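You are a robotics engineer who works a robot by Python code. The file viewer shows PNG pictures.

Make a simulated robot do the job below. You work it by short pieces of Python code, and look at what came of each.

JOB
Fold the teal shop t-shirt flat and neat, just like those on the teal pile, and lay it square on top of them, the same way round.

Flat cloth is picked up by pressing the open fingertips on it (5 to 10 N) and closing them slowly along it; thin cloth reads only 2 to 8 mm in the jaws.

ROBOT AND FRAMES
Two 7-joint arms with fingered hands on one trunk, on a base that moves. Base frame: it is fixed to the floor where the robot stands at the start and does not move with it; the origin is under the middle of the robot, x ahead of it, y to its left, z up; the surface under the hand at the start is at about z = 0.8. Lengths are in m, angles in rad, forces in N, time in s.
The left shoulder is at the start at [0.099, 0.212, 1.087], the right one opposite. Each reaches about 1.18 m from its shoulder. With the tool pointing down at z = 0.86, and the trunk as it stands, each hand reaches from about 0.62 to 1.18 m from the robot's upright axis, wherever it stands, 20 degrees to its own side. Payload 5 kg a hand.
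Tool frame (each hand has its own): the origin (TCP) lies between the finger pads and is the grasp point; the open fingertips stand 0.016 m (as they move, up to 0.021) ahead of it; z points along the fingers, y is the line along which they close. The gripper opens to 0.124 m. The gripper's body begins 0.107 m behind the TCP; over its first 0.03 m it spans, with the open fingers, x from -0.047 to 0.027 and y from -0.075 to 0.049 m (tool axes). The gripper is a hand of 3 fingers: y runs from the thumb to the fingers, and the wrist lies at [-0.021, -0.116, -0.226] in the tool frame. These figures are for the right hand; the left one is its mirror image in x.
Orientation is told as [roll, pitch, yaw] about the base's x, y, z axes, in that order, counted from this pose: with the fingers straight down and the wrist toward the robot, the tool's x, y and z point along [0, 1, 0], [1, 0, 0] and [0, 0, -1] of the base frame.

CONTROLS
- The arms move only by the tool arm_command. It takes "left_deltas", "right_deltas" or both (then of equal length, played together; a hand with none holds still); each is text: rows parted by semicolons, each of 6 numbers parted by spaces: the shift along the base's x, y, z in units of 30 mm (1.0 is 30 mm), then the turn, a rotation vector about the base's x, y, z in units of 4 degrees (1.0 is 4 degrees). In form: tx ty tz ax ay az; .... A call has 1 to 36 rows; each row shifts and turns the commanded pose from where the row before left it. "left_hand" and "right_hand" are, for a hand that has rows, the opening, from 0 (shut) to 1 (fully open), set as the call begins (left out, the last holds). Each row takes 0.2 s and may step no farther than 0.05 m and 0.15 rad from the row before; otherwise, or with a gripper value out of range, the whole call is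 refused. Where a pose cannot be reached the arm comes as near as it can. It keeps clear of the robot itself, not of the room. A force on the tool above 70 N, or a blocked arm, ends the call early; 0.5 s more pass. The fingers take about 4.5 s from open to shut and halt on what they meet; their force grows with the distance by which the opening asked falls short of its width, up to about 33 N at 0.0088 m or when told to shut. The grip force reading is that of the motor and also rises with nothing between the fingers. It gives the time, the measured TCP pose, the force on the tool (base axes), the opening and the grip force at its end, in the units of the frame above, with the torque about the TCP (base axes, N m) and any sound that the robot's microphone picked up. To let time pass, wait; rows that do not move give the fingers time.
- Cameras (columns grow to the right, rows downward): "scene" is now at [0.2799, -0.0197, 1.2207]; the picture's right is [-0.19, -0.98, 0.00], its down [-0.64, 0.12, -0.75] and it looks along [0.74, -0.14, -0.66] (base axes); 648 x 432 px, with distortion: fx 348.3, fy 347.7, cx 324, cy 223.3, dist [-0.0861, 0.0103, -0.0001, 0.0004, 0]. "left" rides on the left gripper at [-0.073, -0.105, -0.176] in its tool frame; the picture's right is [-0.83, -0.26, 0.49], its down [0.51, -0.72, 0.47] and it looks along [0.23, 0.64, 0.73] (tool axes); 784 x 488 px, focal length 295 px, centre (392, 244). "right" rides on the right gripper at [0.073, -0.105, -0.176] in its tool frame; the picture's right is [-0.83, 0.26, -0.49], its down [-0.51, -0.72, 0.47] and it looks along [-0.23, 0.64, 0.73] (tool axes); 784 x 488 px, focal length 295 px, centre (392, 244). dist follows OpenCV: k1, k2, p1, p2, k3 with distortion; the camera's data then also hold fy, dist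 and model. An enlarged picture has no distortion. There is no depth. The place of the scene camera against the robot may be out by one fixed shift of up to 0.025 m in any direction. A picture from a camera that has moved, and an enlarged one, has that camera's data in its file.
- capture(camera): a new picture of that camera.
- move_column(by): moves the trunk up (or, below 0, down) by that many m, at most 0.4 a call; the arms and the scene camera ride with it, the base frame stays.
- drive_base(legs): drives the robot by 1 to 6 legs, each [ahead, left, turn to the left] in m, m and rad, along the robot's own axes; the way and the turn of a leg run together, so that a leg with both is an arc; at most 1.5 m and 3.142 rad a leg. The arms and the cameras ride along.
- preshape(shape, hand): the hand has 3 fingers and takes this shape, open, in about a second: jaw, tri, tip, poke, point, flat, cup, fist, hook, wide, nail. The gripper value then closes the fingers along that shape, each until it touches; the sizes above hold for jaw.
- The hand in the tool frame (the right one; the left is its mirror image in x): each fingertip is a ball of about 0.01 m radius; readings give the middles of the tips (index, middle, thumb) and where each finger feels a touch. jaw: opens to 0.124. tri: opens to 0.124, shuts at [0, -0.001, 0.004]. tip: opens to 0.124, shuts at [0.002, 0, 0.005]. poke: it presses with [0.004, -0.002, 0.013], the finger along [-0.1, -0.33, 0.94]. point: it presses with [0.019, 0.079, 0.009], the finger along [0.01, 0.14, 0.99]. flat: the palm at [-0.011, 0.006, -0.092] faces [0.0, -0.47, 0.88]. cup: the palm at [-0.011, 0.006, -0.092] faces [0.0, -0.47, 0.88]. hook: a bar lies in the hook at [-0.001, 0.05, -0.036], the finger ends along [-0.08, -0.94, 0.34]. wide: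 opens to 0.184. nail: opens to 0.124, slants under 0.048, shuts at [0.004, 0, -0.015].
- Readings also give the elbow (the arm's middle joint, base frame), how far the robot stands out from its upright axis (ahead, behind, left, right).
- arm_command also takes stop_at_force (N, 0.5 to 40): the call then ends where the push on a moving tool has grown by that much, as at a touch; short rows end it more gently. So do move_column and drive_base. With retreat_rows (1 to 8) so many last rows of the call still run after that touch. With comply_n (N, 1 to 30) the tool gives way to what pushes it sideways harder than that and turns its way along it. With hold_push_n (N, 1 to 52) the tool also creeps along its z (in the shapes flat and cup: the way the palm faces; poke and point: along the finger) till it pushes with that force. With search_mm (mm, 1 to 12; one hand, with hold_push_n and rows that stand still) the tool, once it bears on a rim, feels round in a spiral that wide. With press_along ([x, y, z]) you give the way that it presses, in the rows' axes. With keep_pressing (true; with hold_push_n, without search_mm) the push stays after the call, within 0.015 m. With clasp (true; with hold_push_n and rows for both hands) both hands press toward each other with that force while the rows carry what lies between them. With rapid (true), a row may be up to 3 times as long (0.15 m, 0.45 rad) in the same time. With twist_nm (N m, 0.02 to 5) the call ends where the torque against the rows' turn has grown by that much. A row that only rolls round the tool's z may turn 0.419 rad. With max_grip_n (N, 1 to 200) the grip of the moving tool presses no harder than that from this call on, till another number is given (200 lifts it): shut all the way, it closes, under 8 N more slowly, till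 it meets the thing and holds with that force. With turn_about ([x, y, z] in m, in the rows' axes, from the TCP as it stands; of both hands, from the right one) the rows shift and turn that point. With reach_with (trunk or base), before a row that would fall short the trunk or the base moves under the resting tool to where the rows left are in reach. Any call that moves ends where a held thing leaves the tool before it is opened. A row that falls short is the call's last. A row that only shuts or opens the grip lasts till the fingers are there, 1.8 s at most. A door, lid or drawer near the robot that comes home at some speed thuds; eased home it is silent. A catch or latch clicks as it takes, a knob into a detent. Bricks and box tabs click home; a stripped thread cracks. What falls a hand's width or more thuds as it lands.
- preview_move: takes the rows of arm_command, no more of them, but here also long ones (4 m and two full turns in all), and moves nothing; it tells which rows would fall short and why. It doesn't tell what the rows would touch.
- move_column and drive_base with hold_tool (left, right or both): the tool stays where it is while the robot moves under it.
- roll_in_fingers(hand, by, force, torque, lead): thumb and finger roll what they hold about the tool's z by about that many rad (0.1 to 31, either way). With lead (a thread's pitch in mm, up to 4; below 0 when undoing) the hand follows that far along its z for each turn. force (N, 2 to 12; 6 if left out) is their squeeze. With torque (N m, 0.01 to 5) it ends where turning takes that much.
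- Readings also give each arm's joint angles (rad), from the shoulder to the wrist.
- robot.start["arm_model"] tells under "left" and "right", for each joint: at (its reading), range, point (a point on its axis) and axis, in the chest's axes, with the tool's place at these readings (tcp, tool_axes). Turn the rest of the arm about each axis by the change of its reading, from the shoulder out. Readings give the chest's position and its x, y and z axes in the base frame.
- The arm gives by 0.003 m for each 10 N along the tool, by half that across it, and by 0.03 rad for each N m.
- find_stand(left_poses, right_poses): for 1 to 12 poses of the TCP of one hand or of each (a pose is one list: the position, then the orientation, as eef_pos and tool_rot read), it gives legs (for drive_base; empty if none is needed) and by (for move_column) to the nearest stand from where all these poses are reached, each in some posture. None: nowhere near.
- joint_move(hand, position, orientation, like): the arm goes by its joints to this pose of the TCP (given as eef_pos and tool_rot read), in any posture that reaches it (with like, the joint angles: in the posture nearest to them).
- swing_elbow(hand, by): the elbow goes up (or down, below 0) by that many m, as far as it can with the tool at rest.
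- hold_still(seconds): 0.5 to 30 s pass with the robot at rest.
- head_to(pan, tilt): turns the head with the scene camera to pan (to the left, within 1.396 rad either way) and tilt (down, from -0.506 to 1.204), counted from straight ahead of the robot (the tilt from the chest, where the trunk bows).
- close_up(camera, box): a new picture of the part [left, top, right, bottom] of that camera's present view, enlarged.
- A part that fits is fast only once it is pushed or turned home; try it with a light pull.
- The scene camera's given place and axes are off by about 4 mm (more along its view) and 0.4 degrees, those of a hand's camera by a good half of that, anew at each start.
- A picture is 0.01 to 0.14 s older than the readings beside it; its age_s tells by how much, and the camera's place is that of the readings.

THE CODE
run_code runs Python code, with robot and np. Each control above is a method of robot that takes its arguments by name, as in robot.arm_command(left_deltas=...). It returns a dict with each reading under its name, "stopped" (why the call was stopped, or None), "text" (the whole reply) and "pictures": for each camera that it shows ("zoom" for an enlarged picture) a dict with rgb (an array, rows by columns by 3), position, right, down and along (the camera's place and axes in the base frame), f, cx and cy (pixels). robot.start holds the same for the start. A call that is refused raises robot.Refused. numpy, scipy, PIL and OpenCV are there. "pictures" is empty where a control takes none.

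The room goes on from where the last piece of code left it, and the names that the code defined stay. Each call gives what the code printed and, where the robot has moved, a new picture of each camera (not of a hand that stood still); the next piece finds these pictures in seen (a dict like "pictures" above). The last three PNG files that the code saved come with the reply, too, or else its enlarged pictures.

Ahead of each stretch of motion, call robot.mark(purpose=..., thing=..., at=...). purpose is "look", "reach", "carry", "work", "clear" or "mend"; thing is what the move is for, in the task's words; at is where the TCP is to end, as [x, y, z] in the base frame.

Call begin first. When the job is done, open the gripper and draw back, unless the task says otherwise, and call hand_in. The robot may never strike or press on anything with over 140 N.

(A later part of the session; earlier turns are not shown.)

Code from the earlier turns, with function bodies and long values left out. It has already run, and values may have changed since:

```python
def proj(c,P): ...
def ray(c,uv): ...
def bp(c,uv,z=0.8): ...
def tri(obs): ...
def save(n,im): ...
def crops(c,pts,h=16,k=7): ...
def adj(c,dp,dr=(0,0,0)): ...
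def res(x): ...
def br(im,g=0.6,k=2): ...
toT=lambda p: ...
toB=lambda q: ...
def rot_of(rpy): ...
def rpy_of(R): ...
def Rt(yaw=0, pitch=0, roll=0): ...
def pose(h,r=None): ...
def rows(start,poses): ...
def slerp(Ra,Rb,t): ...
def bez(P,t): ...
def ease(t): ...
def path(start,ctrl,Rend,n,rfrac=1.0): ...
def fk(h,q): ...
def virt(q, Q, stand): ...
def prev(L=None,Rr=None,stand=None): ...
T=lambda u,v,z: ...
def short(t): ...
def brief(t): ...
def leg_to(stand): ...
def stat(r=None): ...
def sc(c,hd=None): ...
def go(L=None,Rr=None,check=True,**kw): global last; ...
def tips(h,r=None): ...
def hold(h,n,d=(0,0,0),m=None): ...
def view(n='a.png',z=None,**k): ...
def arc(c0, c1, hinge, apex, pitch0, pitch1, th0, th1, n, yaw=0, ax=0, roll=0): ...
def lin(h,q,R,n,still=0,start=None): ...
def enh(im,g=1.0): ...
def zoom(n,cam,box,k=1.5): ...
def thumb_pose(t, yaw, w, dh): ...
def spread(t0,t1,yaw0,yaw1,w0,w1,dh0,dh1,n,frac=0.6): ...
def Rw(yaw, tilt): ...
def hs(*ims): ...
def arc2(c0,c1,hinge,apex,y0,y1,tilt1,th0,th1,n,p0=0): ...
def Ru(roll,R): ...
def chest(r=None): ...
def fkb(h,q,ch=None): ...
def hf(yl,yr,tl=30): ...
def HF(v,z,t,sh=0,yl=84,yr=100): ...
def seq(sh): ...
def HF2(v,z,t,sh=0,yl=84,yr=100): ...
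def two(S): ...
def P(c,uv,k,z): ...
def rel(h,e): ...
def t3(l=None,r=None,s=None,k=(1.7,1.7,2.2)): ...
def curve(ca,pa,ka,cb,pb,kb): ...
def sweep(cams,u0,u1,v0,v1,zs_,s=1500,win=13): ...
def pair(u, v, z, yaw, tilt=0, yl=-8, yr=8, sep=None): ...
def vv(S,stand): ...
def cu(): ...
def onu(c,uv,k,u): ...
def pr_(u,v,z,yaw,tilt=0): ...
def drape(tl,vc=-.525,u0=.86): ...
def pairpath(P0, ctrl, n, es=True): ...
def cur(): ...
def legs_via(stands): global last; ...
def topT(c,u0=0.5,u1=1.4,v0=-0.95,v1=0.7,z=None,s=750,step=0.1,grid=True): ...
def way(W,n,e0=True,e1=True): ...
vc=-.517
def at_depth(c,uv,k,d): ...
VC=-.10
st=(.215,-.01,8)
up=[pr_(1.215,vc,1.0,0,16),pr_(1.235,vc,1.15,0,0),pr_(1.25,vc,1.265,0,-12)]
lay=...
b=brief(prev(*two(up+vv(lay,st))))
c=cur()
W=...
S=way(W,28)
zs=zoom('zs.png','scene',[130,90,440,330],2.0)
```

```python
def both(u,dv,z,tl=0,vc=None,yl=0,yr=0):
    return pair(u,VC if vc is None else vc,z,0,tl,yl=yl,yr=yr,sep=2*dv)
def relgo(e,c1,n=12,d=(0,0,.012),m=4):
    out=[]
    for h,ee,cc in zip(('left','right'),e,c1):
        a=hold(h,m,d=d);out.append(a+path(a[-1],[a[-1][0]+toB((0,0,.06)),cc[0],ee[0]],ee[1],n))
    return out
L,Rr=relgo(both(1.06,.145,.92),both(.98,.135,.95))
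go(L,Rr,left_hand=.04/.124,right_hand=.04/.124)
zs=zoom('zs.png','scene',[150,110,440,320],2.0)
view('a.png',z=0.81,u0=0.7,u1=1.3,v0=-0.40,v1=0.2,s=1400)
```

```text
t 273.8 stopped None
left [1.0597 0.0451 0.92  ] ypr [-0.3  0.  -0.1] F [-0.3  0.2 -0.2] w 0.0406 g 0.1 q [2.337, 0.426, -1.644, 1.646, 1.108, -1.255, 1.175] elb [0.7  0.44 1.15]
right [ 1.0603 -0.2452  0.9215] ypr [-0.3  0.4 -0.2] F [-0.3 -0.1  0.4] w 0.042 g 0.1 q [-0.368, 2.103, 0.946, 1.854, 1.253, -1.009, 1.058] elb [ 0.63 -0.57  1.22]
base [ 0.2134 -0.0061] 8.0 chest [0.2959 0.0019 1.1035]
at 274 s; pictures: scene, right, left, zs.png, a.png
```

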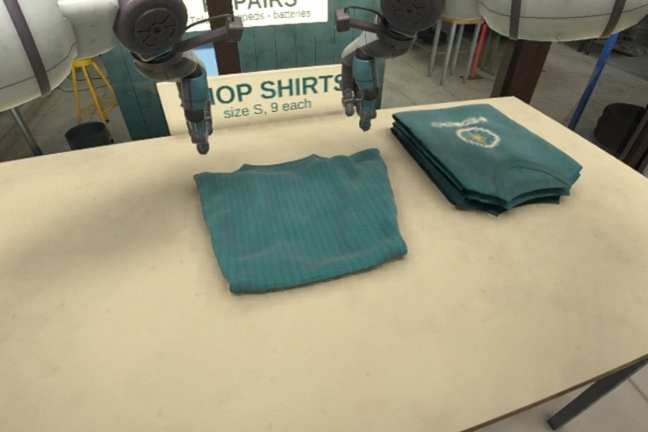

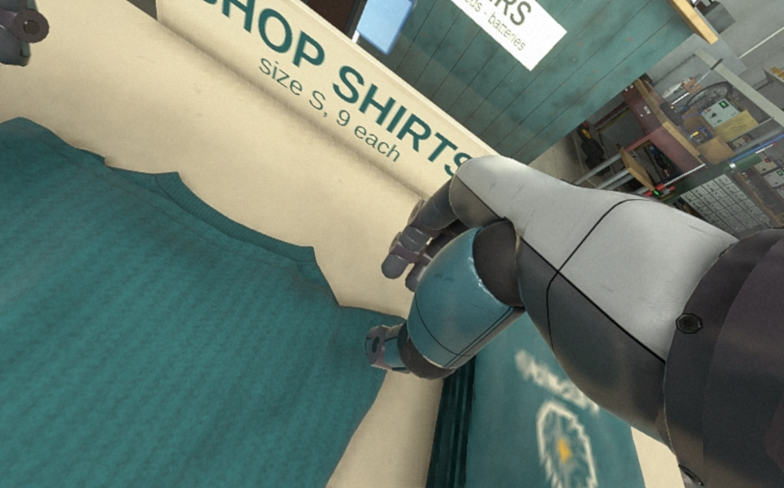

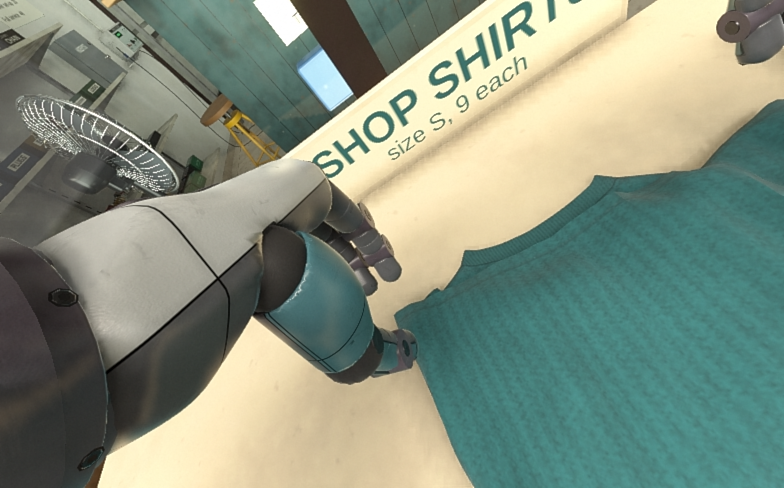

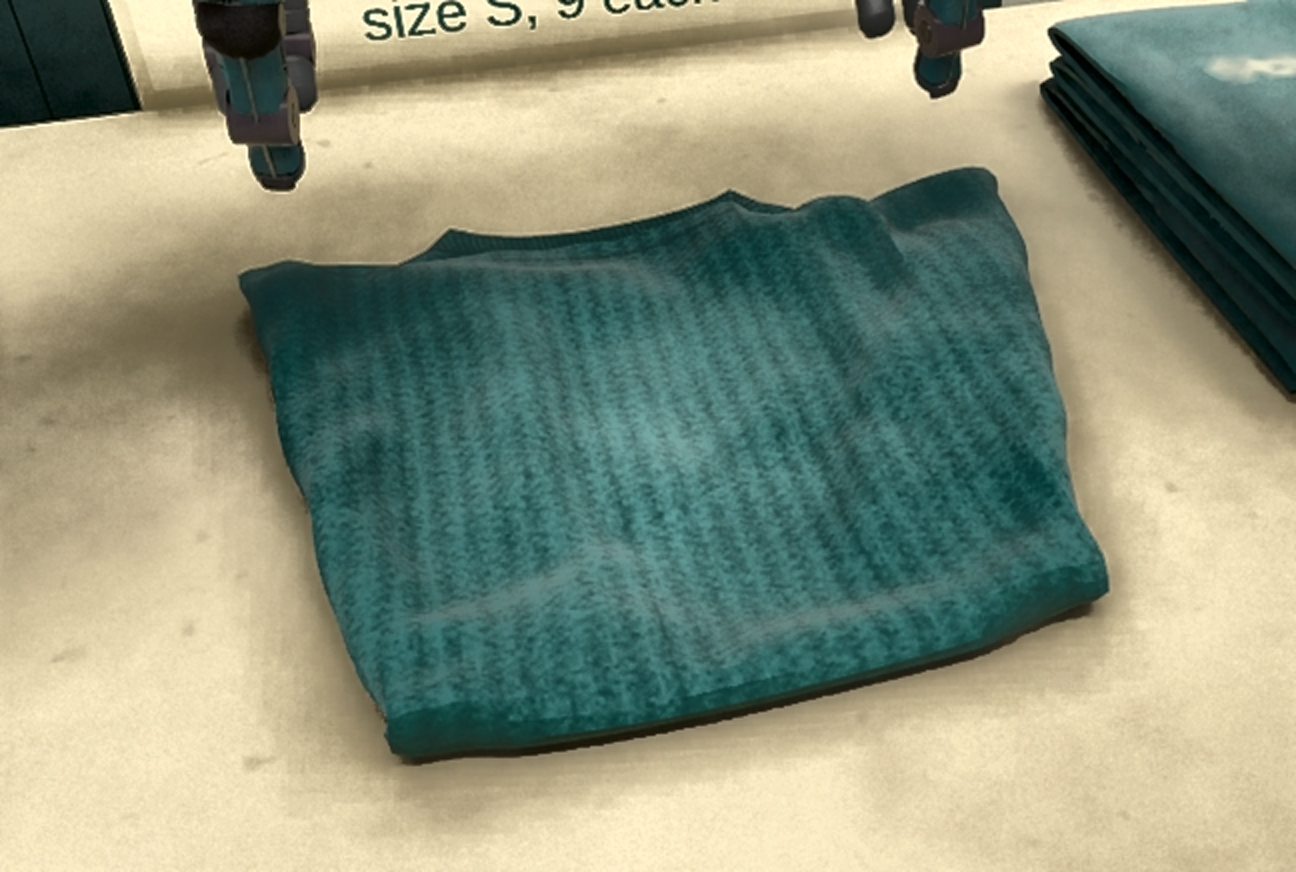

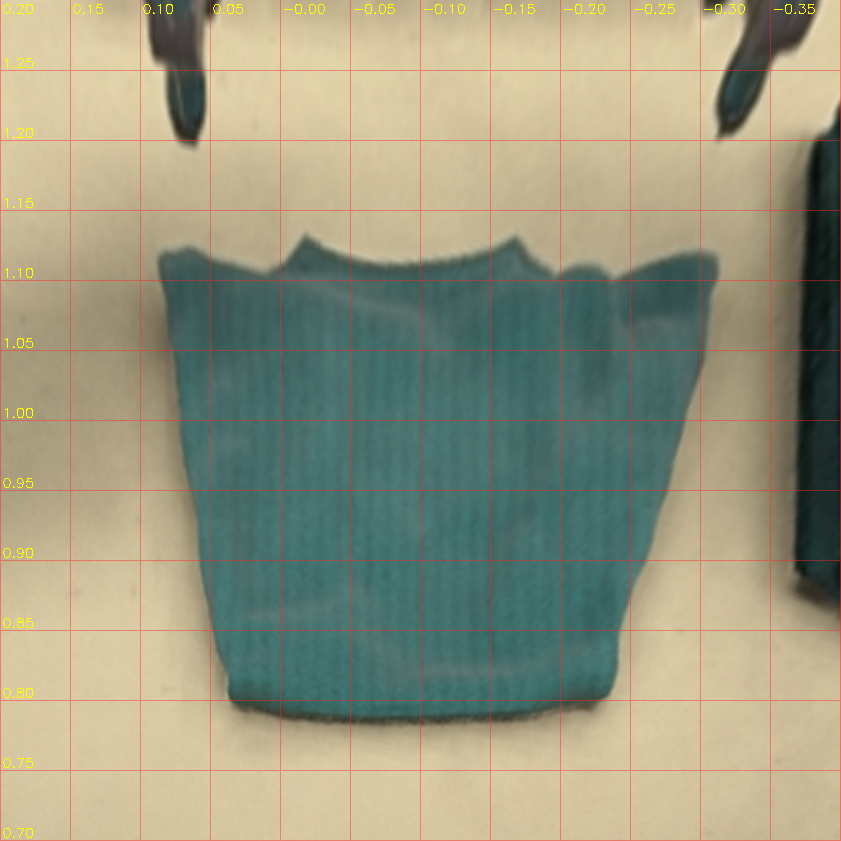

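```python
zl=zoom('zl.png','left',[380,220,560,380],1.5)
zr=zoom('zr.png','right',[260,230,430,400],1.5)
zl2=robot.capture(camera='left')['pictures']['left'];zr2=robot.capture(camera='right')['pictures']['right']
def hmap(cams,u0,u1,v0,v1,du=.01,dv=.01,zr_=(.79,.86),thr=.4,**k):
    us,vs,Z,S=sweep(cams,u0-.02,u1+.02,v0-.02,v1+.02,np.arange(*zr_,.001),**k)
    vv=np.arange(v1,v0-1e-6,-dv)
    print('     '+' '.join('%4d'%round(v*1000) for v in vv))
    for u in np.arange(u1,u0-1e-6,-du):
        i=np.argmin(abs(us-u));print('%.2f '%u+' '.join(('%4d'%round(Z[i,np.argmin(abs(vs-v))]*1000-797) if S[i,np.argmin(abs(vs-v))]>thr else '   .') for v in vv))
a=robot.close_up(camera='left',box=[380,90,784,420])['pictures']['zoom'];b=robot.close_up(camera='right',box=[0,90,404,420])['pictures']['zoom']
hmap([a,b],1.0,1.12,-.28,.08,dv=.02,s=1200)
save('both.png',np.vstack([enh(a['rgb']),enh(b['rgb'])]))
```

```text
80   60   40   20    0  -20  -40  -60  -80 -100 -120 -140 -160 -180 -200 -220 -240 -260 -280
1.12    .   15   54   40   51    .    6   11   32   62   -6   -2   -4   -2   -7   -7   58   -7   -7
1.11    .   12   42   54    .    .   11   17   31   62   -7   -5    1    2   -7   -7   58   -7   34
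1.10   -7    .   -1   26    .    .   18   22   36   -7   -7   -4    4    .    0   -7   -7   -7   38
1.09   -7    .    0   26    5    6   25   37   41   -7   -7   -2    7    .    8   -7   -7   56    6
1.08    .    .    .    2    6    9    6   43   56   62   -7    0    7   12   13   14    .   59    .
1.07    .    .    .    1    6   10    9    6   59    0   -5    0    6   12   13    .    .    3    .
1.06    .    .   50    .    6   10   11    8    6    1   -4   -3    5   11   11    .    .    .    .
1.05    .    .    .    .    .   10   11    8    5    1   -4   -4    1    9    .    .    .    .    .
1.04    .    .    .    .    .   10   11    5    4    0   -5   -5   -1    6    .    .    .    .    .
1.03    .    .    .    .    .    .   11    4    2   -2   -6   -5   -2    3    .    .    .    .    .
1.02    .    .    .    .    .    .   10    2   -1   -3   -7   -5   -2    .    .    .    .    .    .
1.01    .    .    .    .    .    .    .    1   -2   -4   -7   -5   -3    .    .    .    .    .    .
1.00    .    .    .    .    .    .    .    0   -3   -5   -7   -5   -4    .    .    .    .    .    .
at 274 s; pictures: zl.png, zr.png, both.png
```

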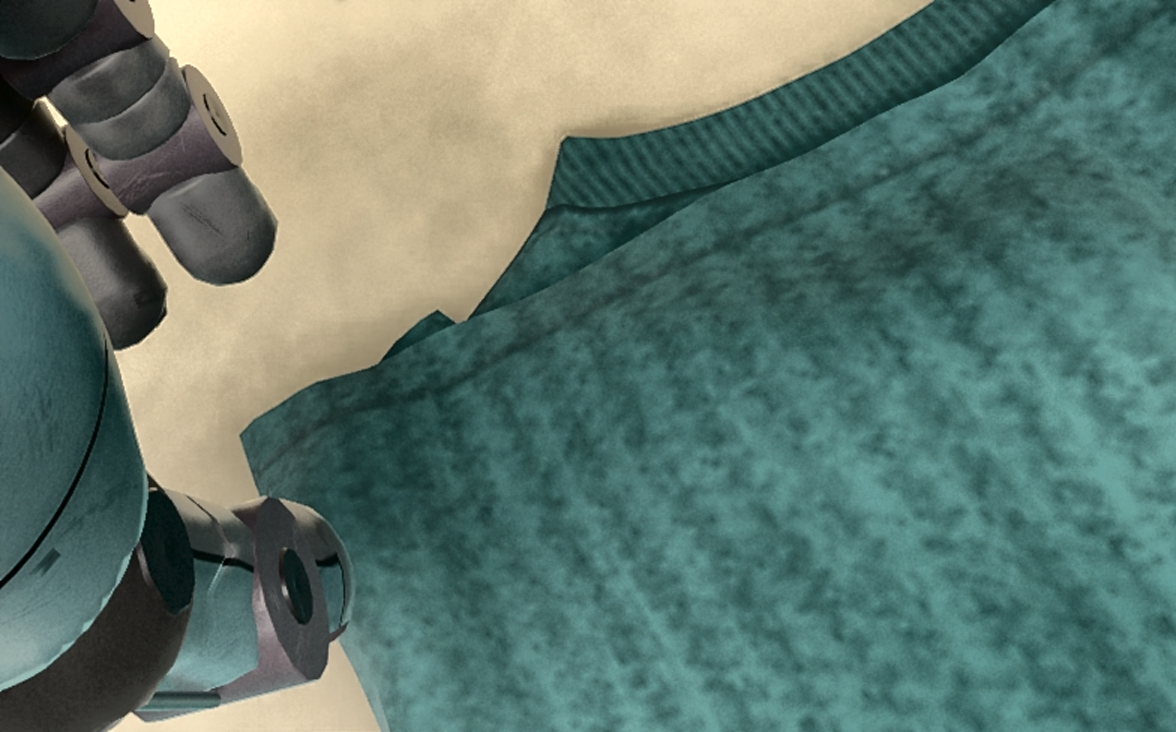

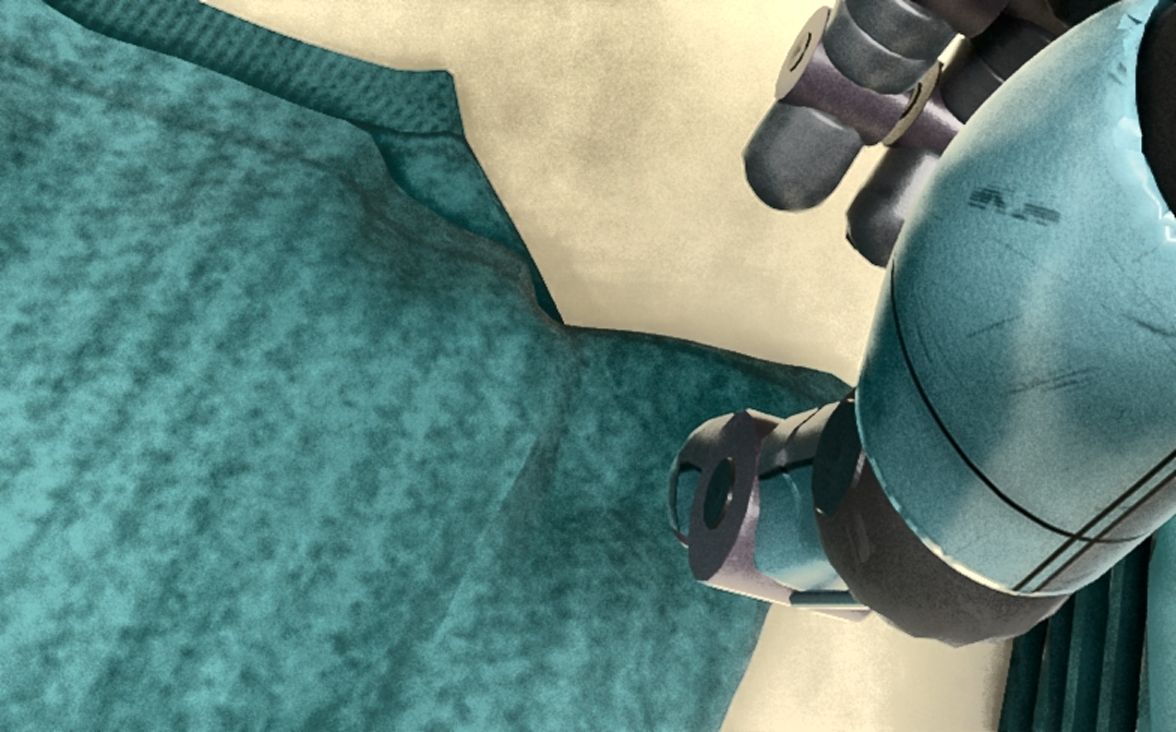

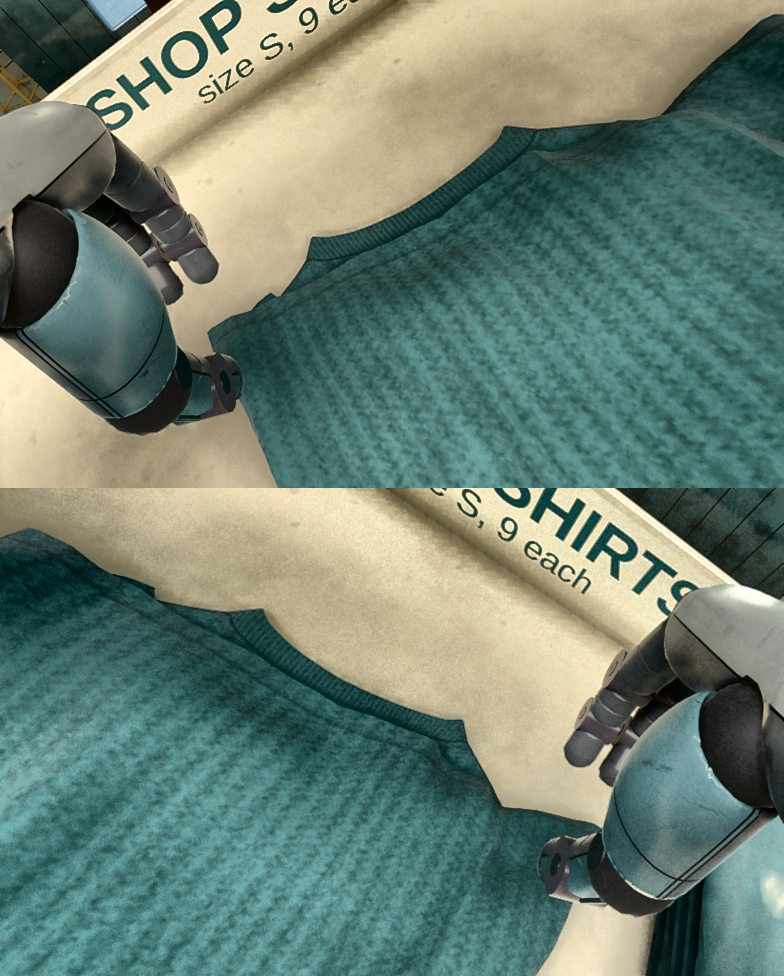

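```python
e=both(1.04,.125,.826)
L=path(pose('left'),[T(1.04,VC+.125,.88),e[0][0]],e[0][1],7);Rr=path(pose('right'),[T(1.04,VC-.125,.88),e[1][0]],e[1][1],7)
go(L,Rr)
def slide(h,d,n,m0=3):
    p,R=pose(h);return [(p,R)]*m0+[(p+toB(d)*ease((i+1)/n),R) for i in range(n)]
go(slide('left',(.09,0,0),9),slide('right',(.09,0,0),9),hold_push_n=3.5)
view('a.png',z=0.81,u0=0.7,u1=1.35,v0=-0.40,v1=0.2,s=1400)
```

```text
t 276.4 stopped None
left [1.04   0.0258 0.8247] ypr [ 0.2 -0.2 -0.1] F [-0.7  0.5  0. ] w 0.0406 g 0.0 q [2.241, 0.407, -1.71, 1.696, 0.967, -1.218, 1.306] elb [0.71 0.43 1.1 ]
right [ 1.0399 -0.2244  0.8257] ypr [ 0.1 -0.3  0.1] F [-0.1 -0.1  0.3] w 0.0331 g 1.0 q [-0.482, 2.114, 0.892, 1.929, 1.047, -0.925, 1.255] elb [ 0.65 -0.56  1.19]
base [ 0.2134 -0.0061] 8.0 chest [0.2963 0.0021 1.102 ]
t 279.5 stopped None
left [1.1291 0.0255 0.8207] ypr [ 0.2 -0.1 -0. ] F [-1.6  0.6  3. ] w 0.0406 g 0.0 q [2.197, 0.302, -1.665, 1.398, 1.012, -1.14, 1.115] elb [0.73 0.38 1.09]
right [ 1.129  -0.224   0.8197] ypr [ 0.2 -0.1 -0. ] F [-1.7 -0.7  3.8] w 0.0334 g 1.0 q [-0.545, 2.253, 0.897, 1.658, 1.182, -0.812, 1.124] elb [ 0.69 -0.51  1.19]
base [ 0.2134 -0.0061] 8.0 chest [0.2955 0.0021 1.1021]
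at 280 s; pictures: scene, right, left, a.png
```

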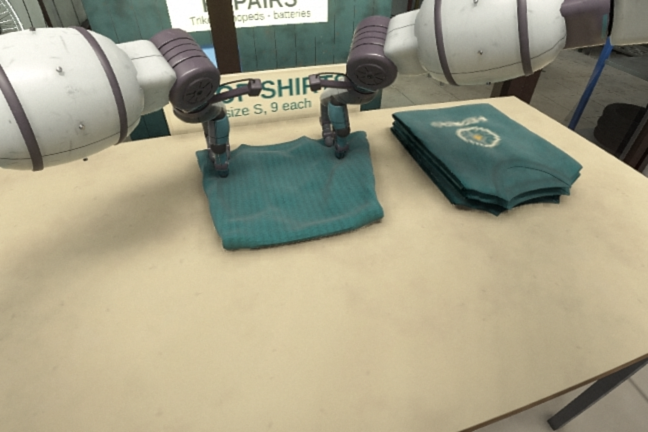

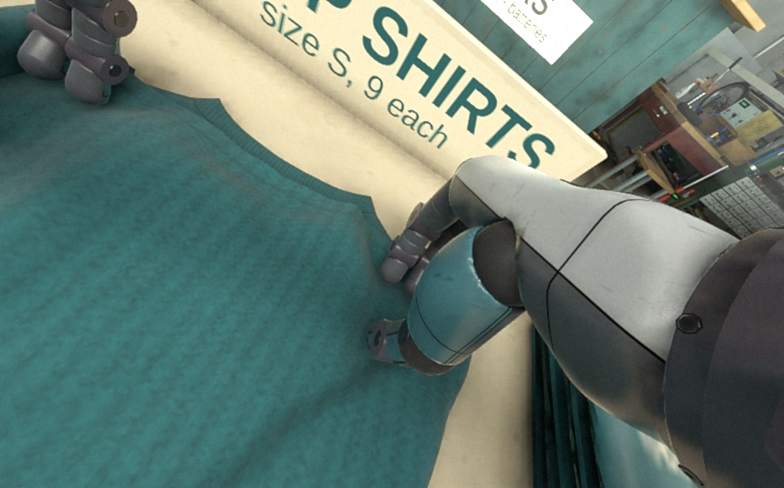

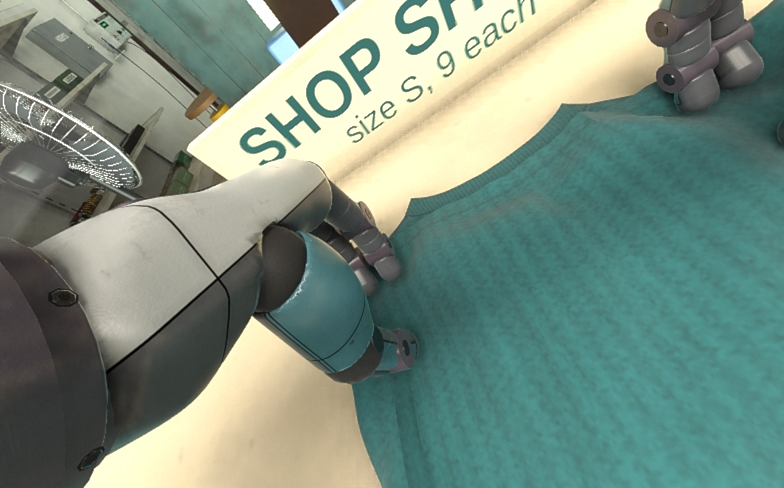

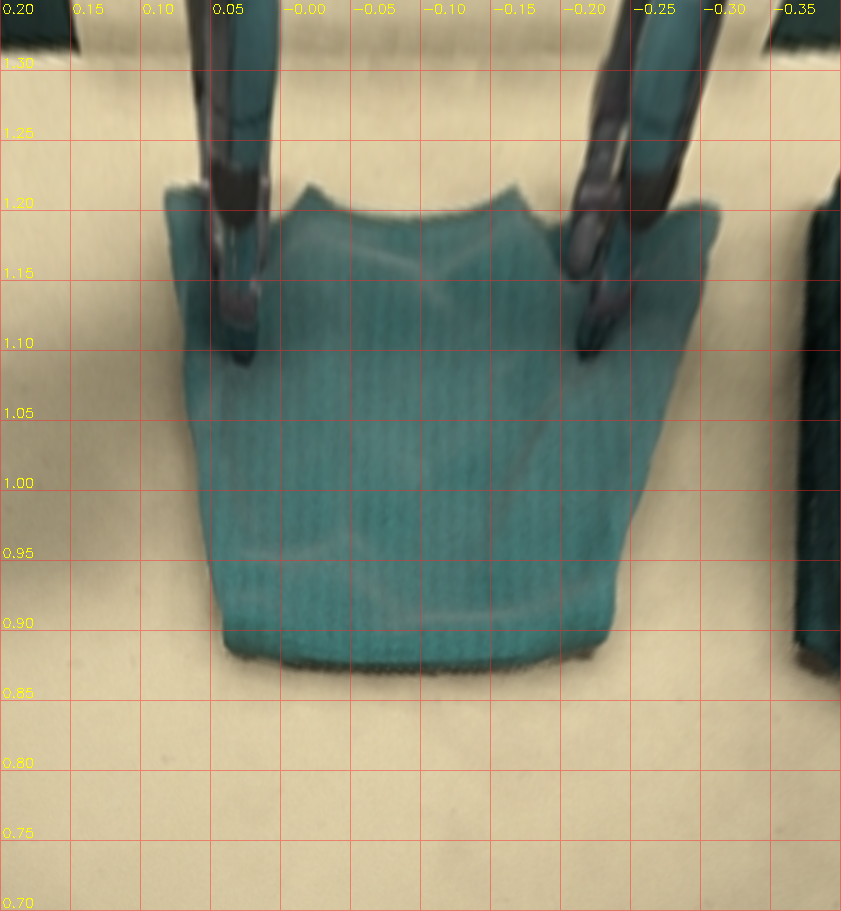

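```python
eL=(T(1.19,.055,.875),Rt(0));eR=(T(1.185,-.265,.875),Rt(0))
L=path(pose('left'),[T(1.129,.0255,.88),eL[0]],eL[1],8);Rr=path(pose('right'),[T(1.129,-.224,.88),eR[0]],eR[1],8)
go(L,Rr,left_hand=.03/.124,right_hand=.03/.124)
zl=zoom('zl.png','left',[340,230,520,430],1.5)
zr=zoom('zr.png','right',[270,230,450,430],1.5)
zs=zoom('zs.png','scene',[185,100,385,200],2.2)
```

```text
t 280.7 stopped stopped in row 4 (right hand): the held thing left the tool; the commanded pose is now the measured one
left [1.1438 0.0323 0.86  ] ypr [ 0.2 -0.1 -0. ] F [-0.4  0.3 -0.7] w 0.0281 g 0.1 q [2.239, 0.297, -1.646, 1.358, 1.068, -1.152, 1.059] elb [0.73 0.38 1.11]
right [ 1.1426 -0.2334  0.8596] ypr [ 0.1 -0.2  0.1] F [-0.2 -0.3 -0.2] w 0.0281 g 0.1 q [-0.497, 2.253, 0.908, 1.621, 1.267, -0.834, 1.035] elb [ 0.69 -0.51  1.21]
base [ 0.2134 -0.0061] 8.0 chest [0.2965 0.0018 1.1023]
  > stopped in row 4 (right hand): the held thing left the tool; the commanded pose is now the measured one
at 281 s; pictures: scene, right, left, zl.png, zr.png, zs.png
```

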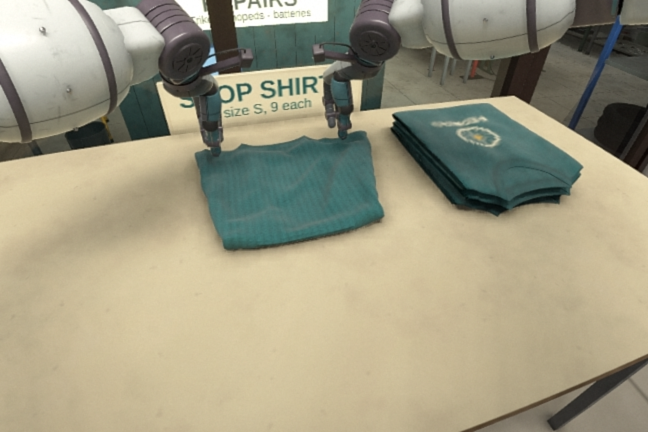

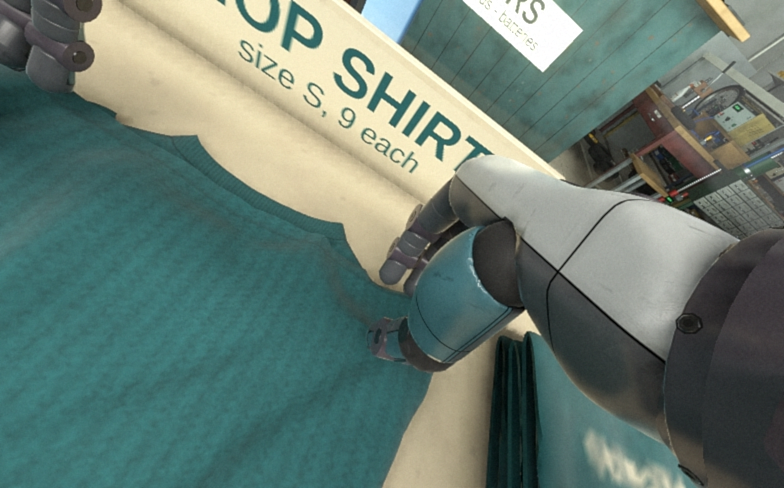

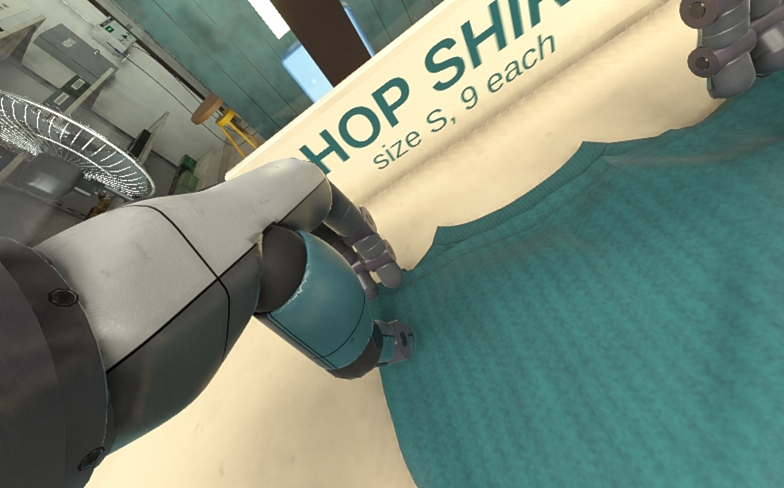

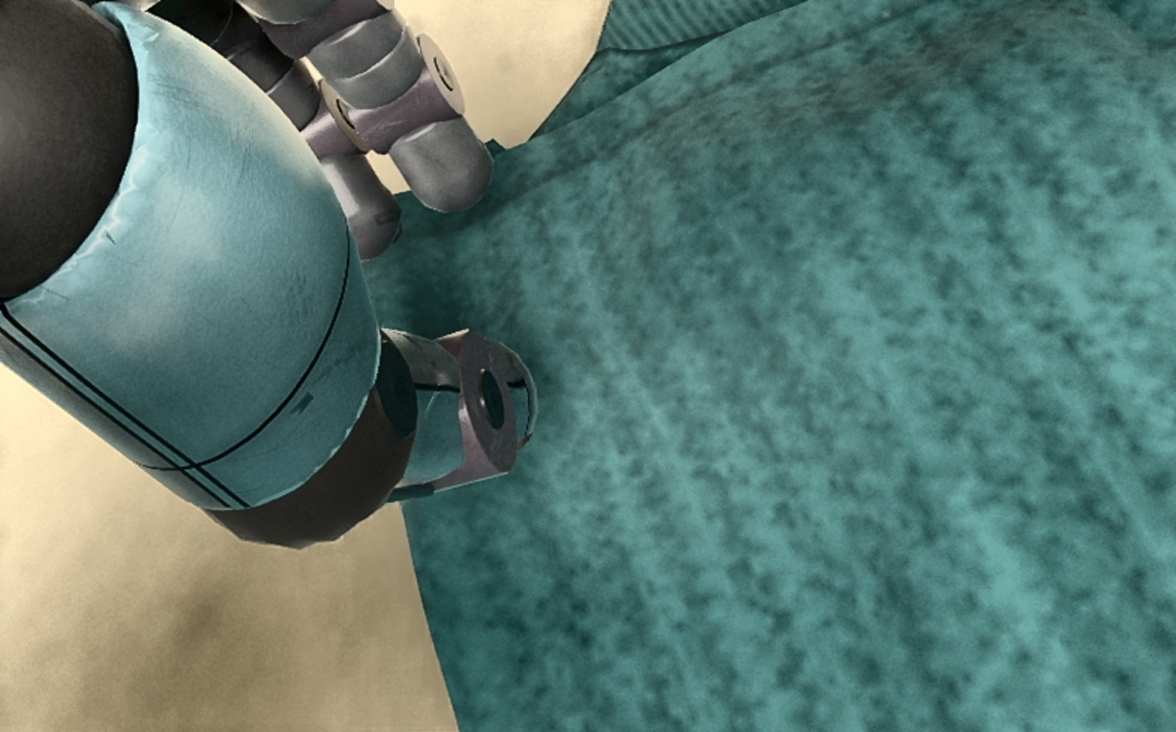

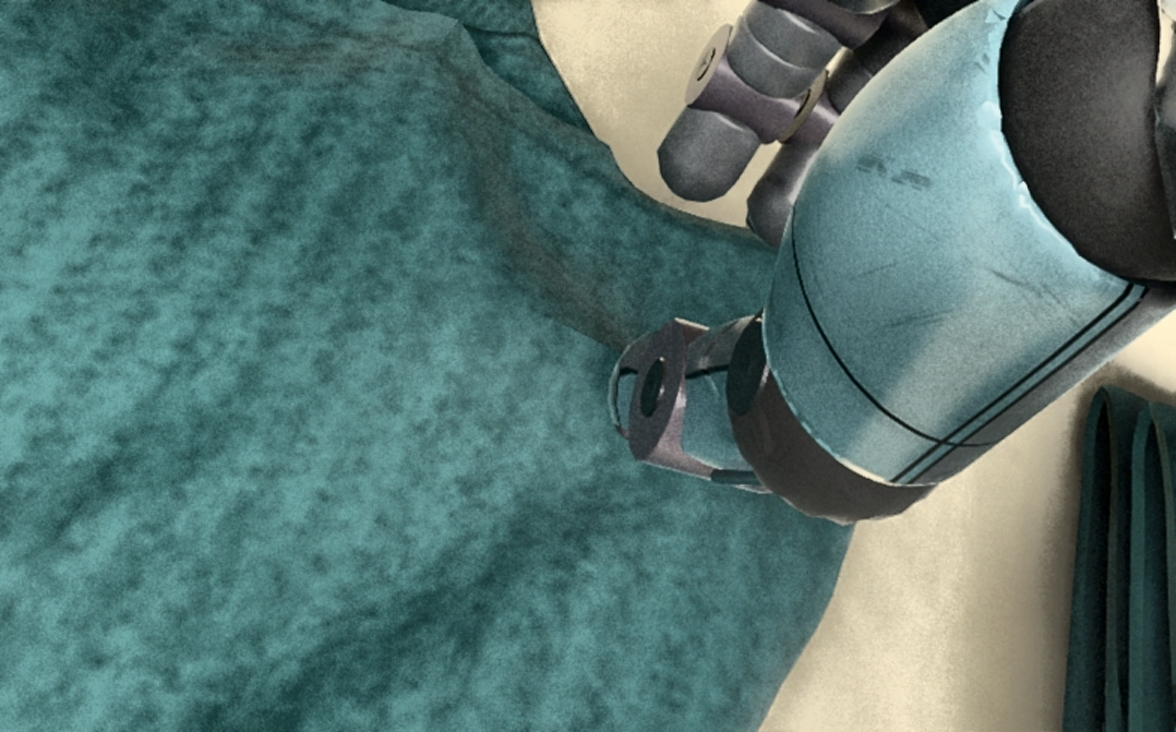

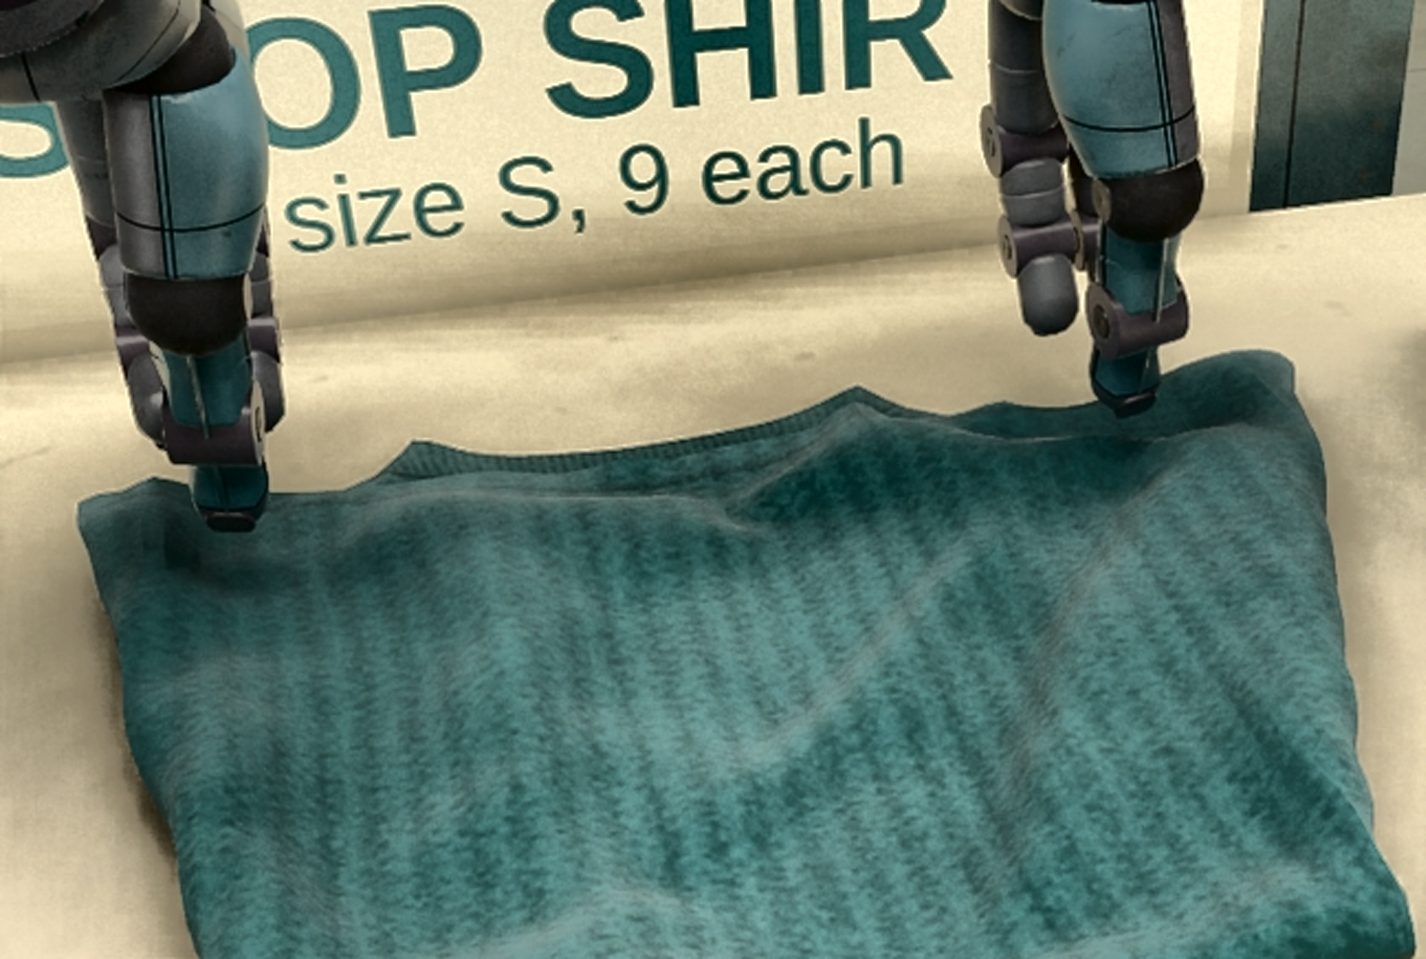

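```python
print('left hem');curve(zl,[(400,193),(500,150),(540,137),(600,110)],1.5,zs,[(78,503),(120,493),(155,479),(195,486),(270,492),(345,490),(400,478),(470,473)],2.2)
print('right hem');curve(zr,[(608,148),(640,190),(700,217),(748,228)],1.5,zs,[(930,416),(1003,402),(1050,407),(1092,404),(1165,372),(1200,358),(1250,349),(1290,358)],2.2)
for z in(.81,.82,.83):print(z,'L',P(zs,(78,503),2.2,z)[:2],P(zs,(155,479),2.2,z)[:2],P(zl,(400,193),1.5,z)[:2],'R',P(zs,(1250,349),2.2,z)[:2],P(zs,(1293,365),2.2,z)[:2],P(zr,(748,228),1.5,z)[:2],'sides',P(zl,(403,505),1.5,z)[:2],P(zr,(855,525),1.5,z)[:2])
print('tips',P(zs,(413,441),2.2,.80),P(zs,(857,387),2.2,.80))
rl=robot.capture(camera='left')['pictures']['left'];rr=robot.capture(camera='right')['pictures']['right']
print('tips hand',P(rl,(439,226),1,.80),P(rr,(198,135),1,.80),P(rl,(584,141),1,.80),P(rr,(343,222),1,.80))
```

```text
left hem
   (400, 193) [1.1984 0.055  0.8171] 0.0001
   (500, 150) [1.2009 0.0281 0.808 ] 0.0001
   (540, 137) [1.1984 0.0168 0.8077] 0.0001
   (600, 110) [ 1.1966 -0.0007  0.8075] 0.0
right hem
   (608, 148) [ 1.1903 -0.2166  0.8095] 0.0
   (640, 190) [ 1.1838 -0.2283  0.8099] 0.0001
   (700, 217) [ 1.1863 -0.2466  0.8089] 0.0001
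   (748, 228) [ 1.1893 -0.2596  0.811 ] 0.0001
0.81 L [1.2056 0.0841] [1.2144 0.0606] [1.2036 0.0582] R [ 1.2049 -0.3056] [ 1.19   -0.3157] [ 1.1901 -0.2599] sides [1.1267 0.0788] [ 1.1313 -0.3081]
0.82 L [1.1871 0.0817] [1.1957 0.0588] [1.1964 0.0538] R [ 1.1865 -0.298 ] [ 1.1719 -0.3079] [ 1.1832 -0.2555] sides [1.1229 0.0735] [ 1.1271 -0.3016]
0.83 L [1.1686 0.0794] [1.177 0.057] [1.1891 0.0494] R [ 1.168  -0.2904] [ 1.1538 -0.3   ] [ 1.1764 -0.2512] sides [1.119  0.0682] [ 1.1229 -0.2951]
tips [ 1.236  -0.0211  0.8   ] [ 1.2332 -0.1725  0.8   ]
tips hand [ 1.2347 -0.0194  0.8   ] [ 1.2339 -0.0265  0.8   ] [ 1.2332 -0.1693  0.8   ] [ 1.2347 -0.1775  0.8   ]
at 281 s; pictures: none, as the robot has not moved
```

```python
eL=(T(1.1825,.060,.8235),Rw(0,8));eR=(T(1.1725,-.282,.8235),Rw(0,8))
L=path(pose('left'),[T(1.17,.052,.875),T(1.1825,.06,.87),eL[0]],eL[1],10,.7);Rr=path(pose('right'),[T(1.165,-.27,.875),T(1.1725,-.282,.87),eR[0]],eR[1],10,.7)
go(L,Rr,left_hand=.035/.124,right_hand=.035/.124)
print(tips('left'),tips('right'))
zl=zoom('zl.png','left',[340,230,480,380],1.3)
zr=zoom('zr.png','right',[310,230,450,380],1.3)
zs=zoom('zs.png','scene',[185,110,385,200],2.2)
```

```text
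t 284.0 stopped None
left [1.1825 0.0605 0.8245] ypr [ 0.1  8.  -0.1] F [-0.3  0.1 -0.5] w 0.0343 g 0.1 q [2.189, 0.216, -1.616, 1.077, 1.227, -1.154, 0.808] elb [0.74 0.35 1.08]
right [ 1.1722 -0.2823  0.824 ] ypr [0.2 7.8 0.2] F [ 0.  -0.3  0.1] w 0.0334 g 0.1 q [-0.583, 2.295, 0.92, 1.388, 1.541, -0.84, 0.724] elb [ 0.71 -0.5   1.19]
base [ 0.2134 -0.0061] 8.0 chest [0.2964 0.0019 1.1022]
[[1.2087 0.0524 0.8165]
 [1.2089 0.0763 0.8155]
 [1.1547 0.0604 0.8258]] [[ 1.198  -0.2742  0.8159]
 [ 1.1978 -0.2972  0.8156]
 [ 1.1443 -0.2827  0.8243]]
at 284 s; pictures: scene, right, left, zl.png, zr.png, zs.png
```

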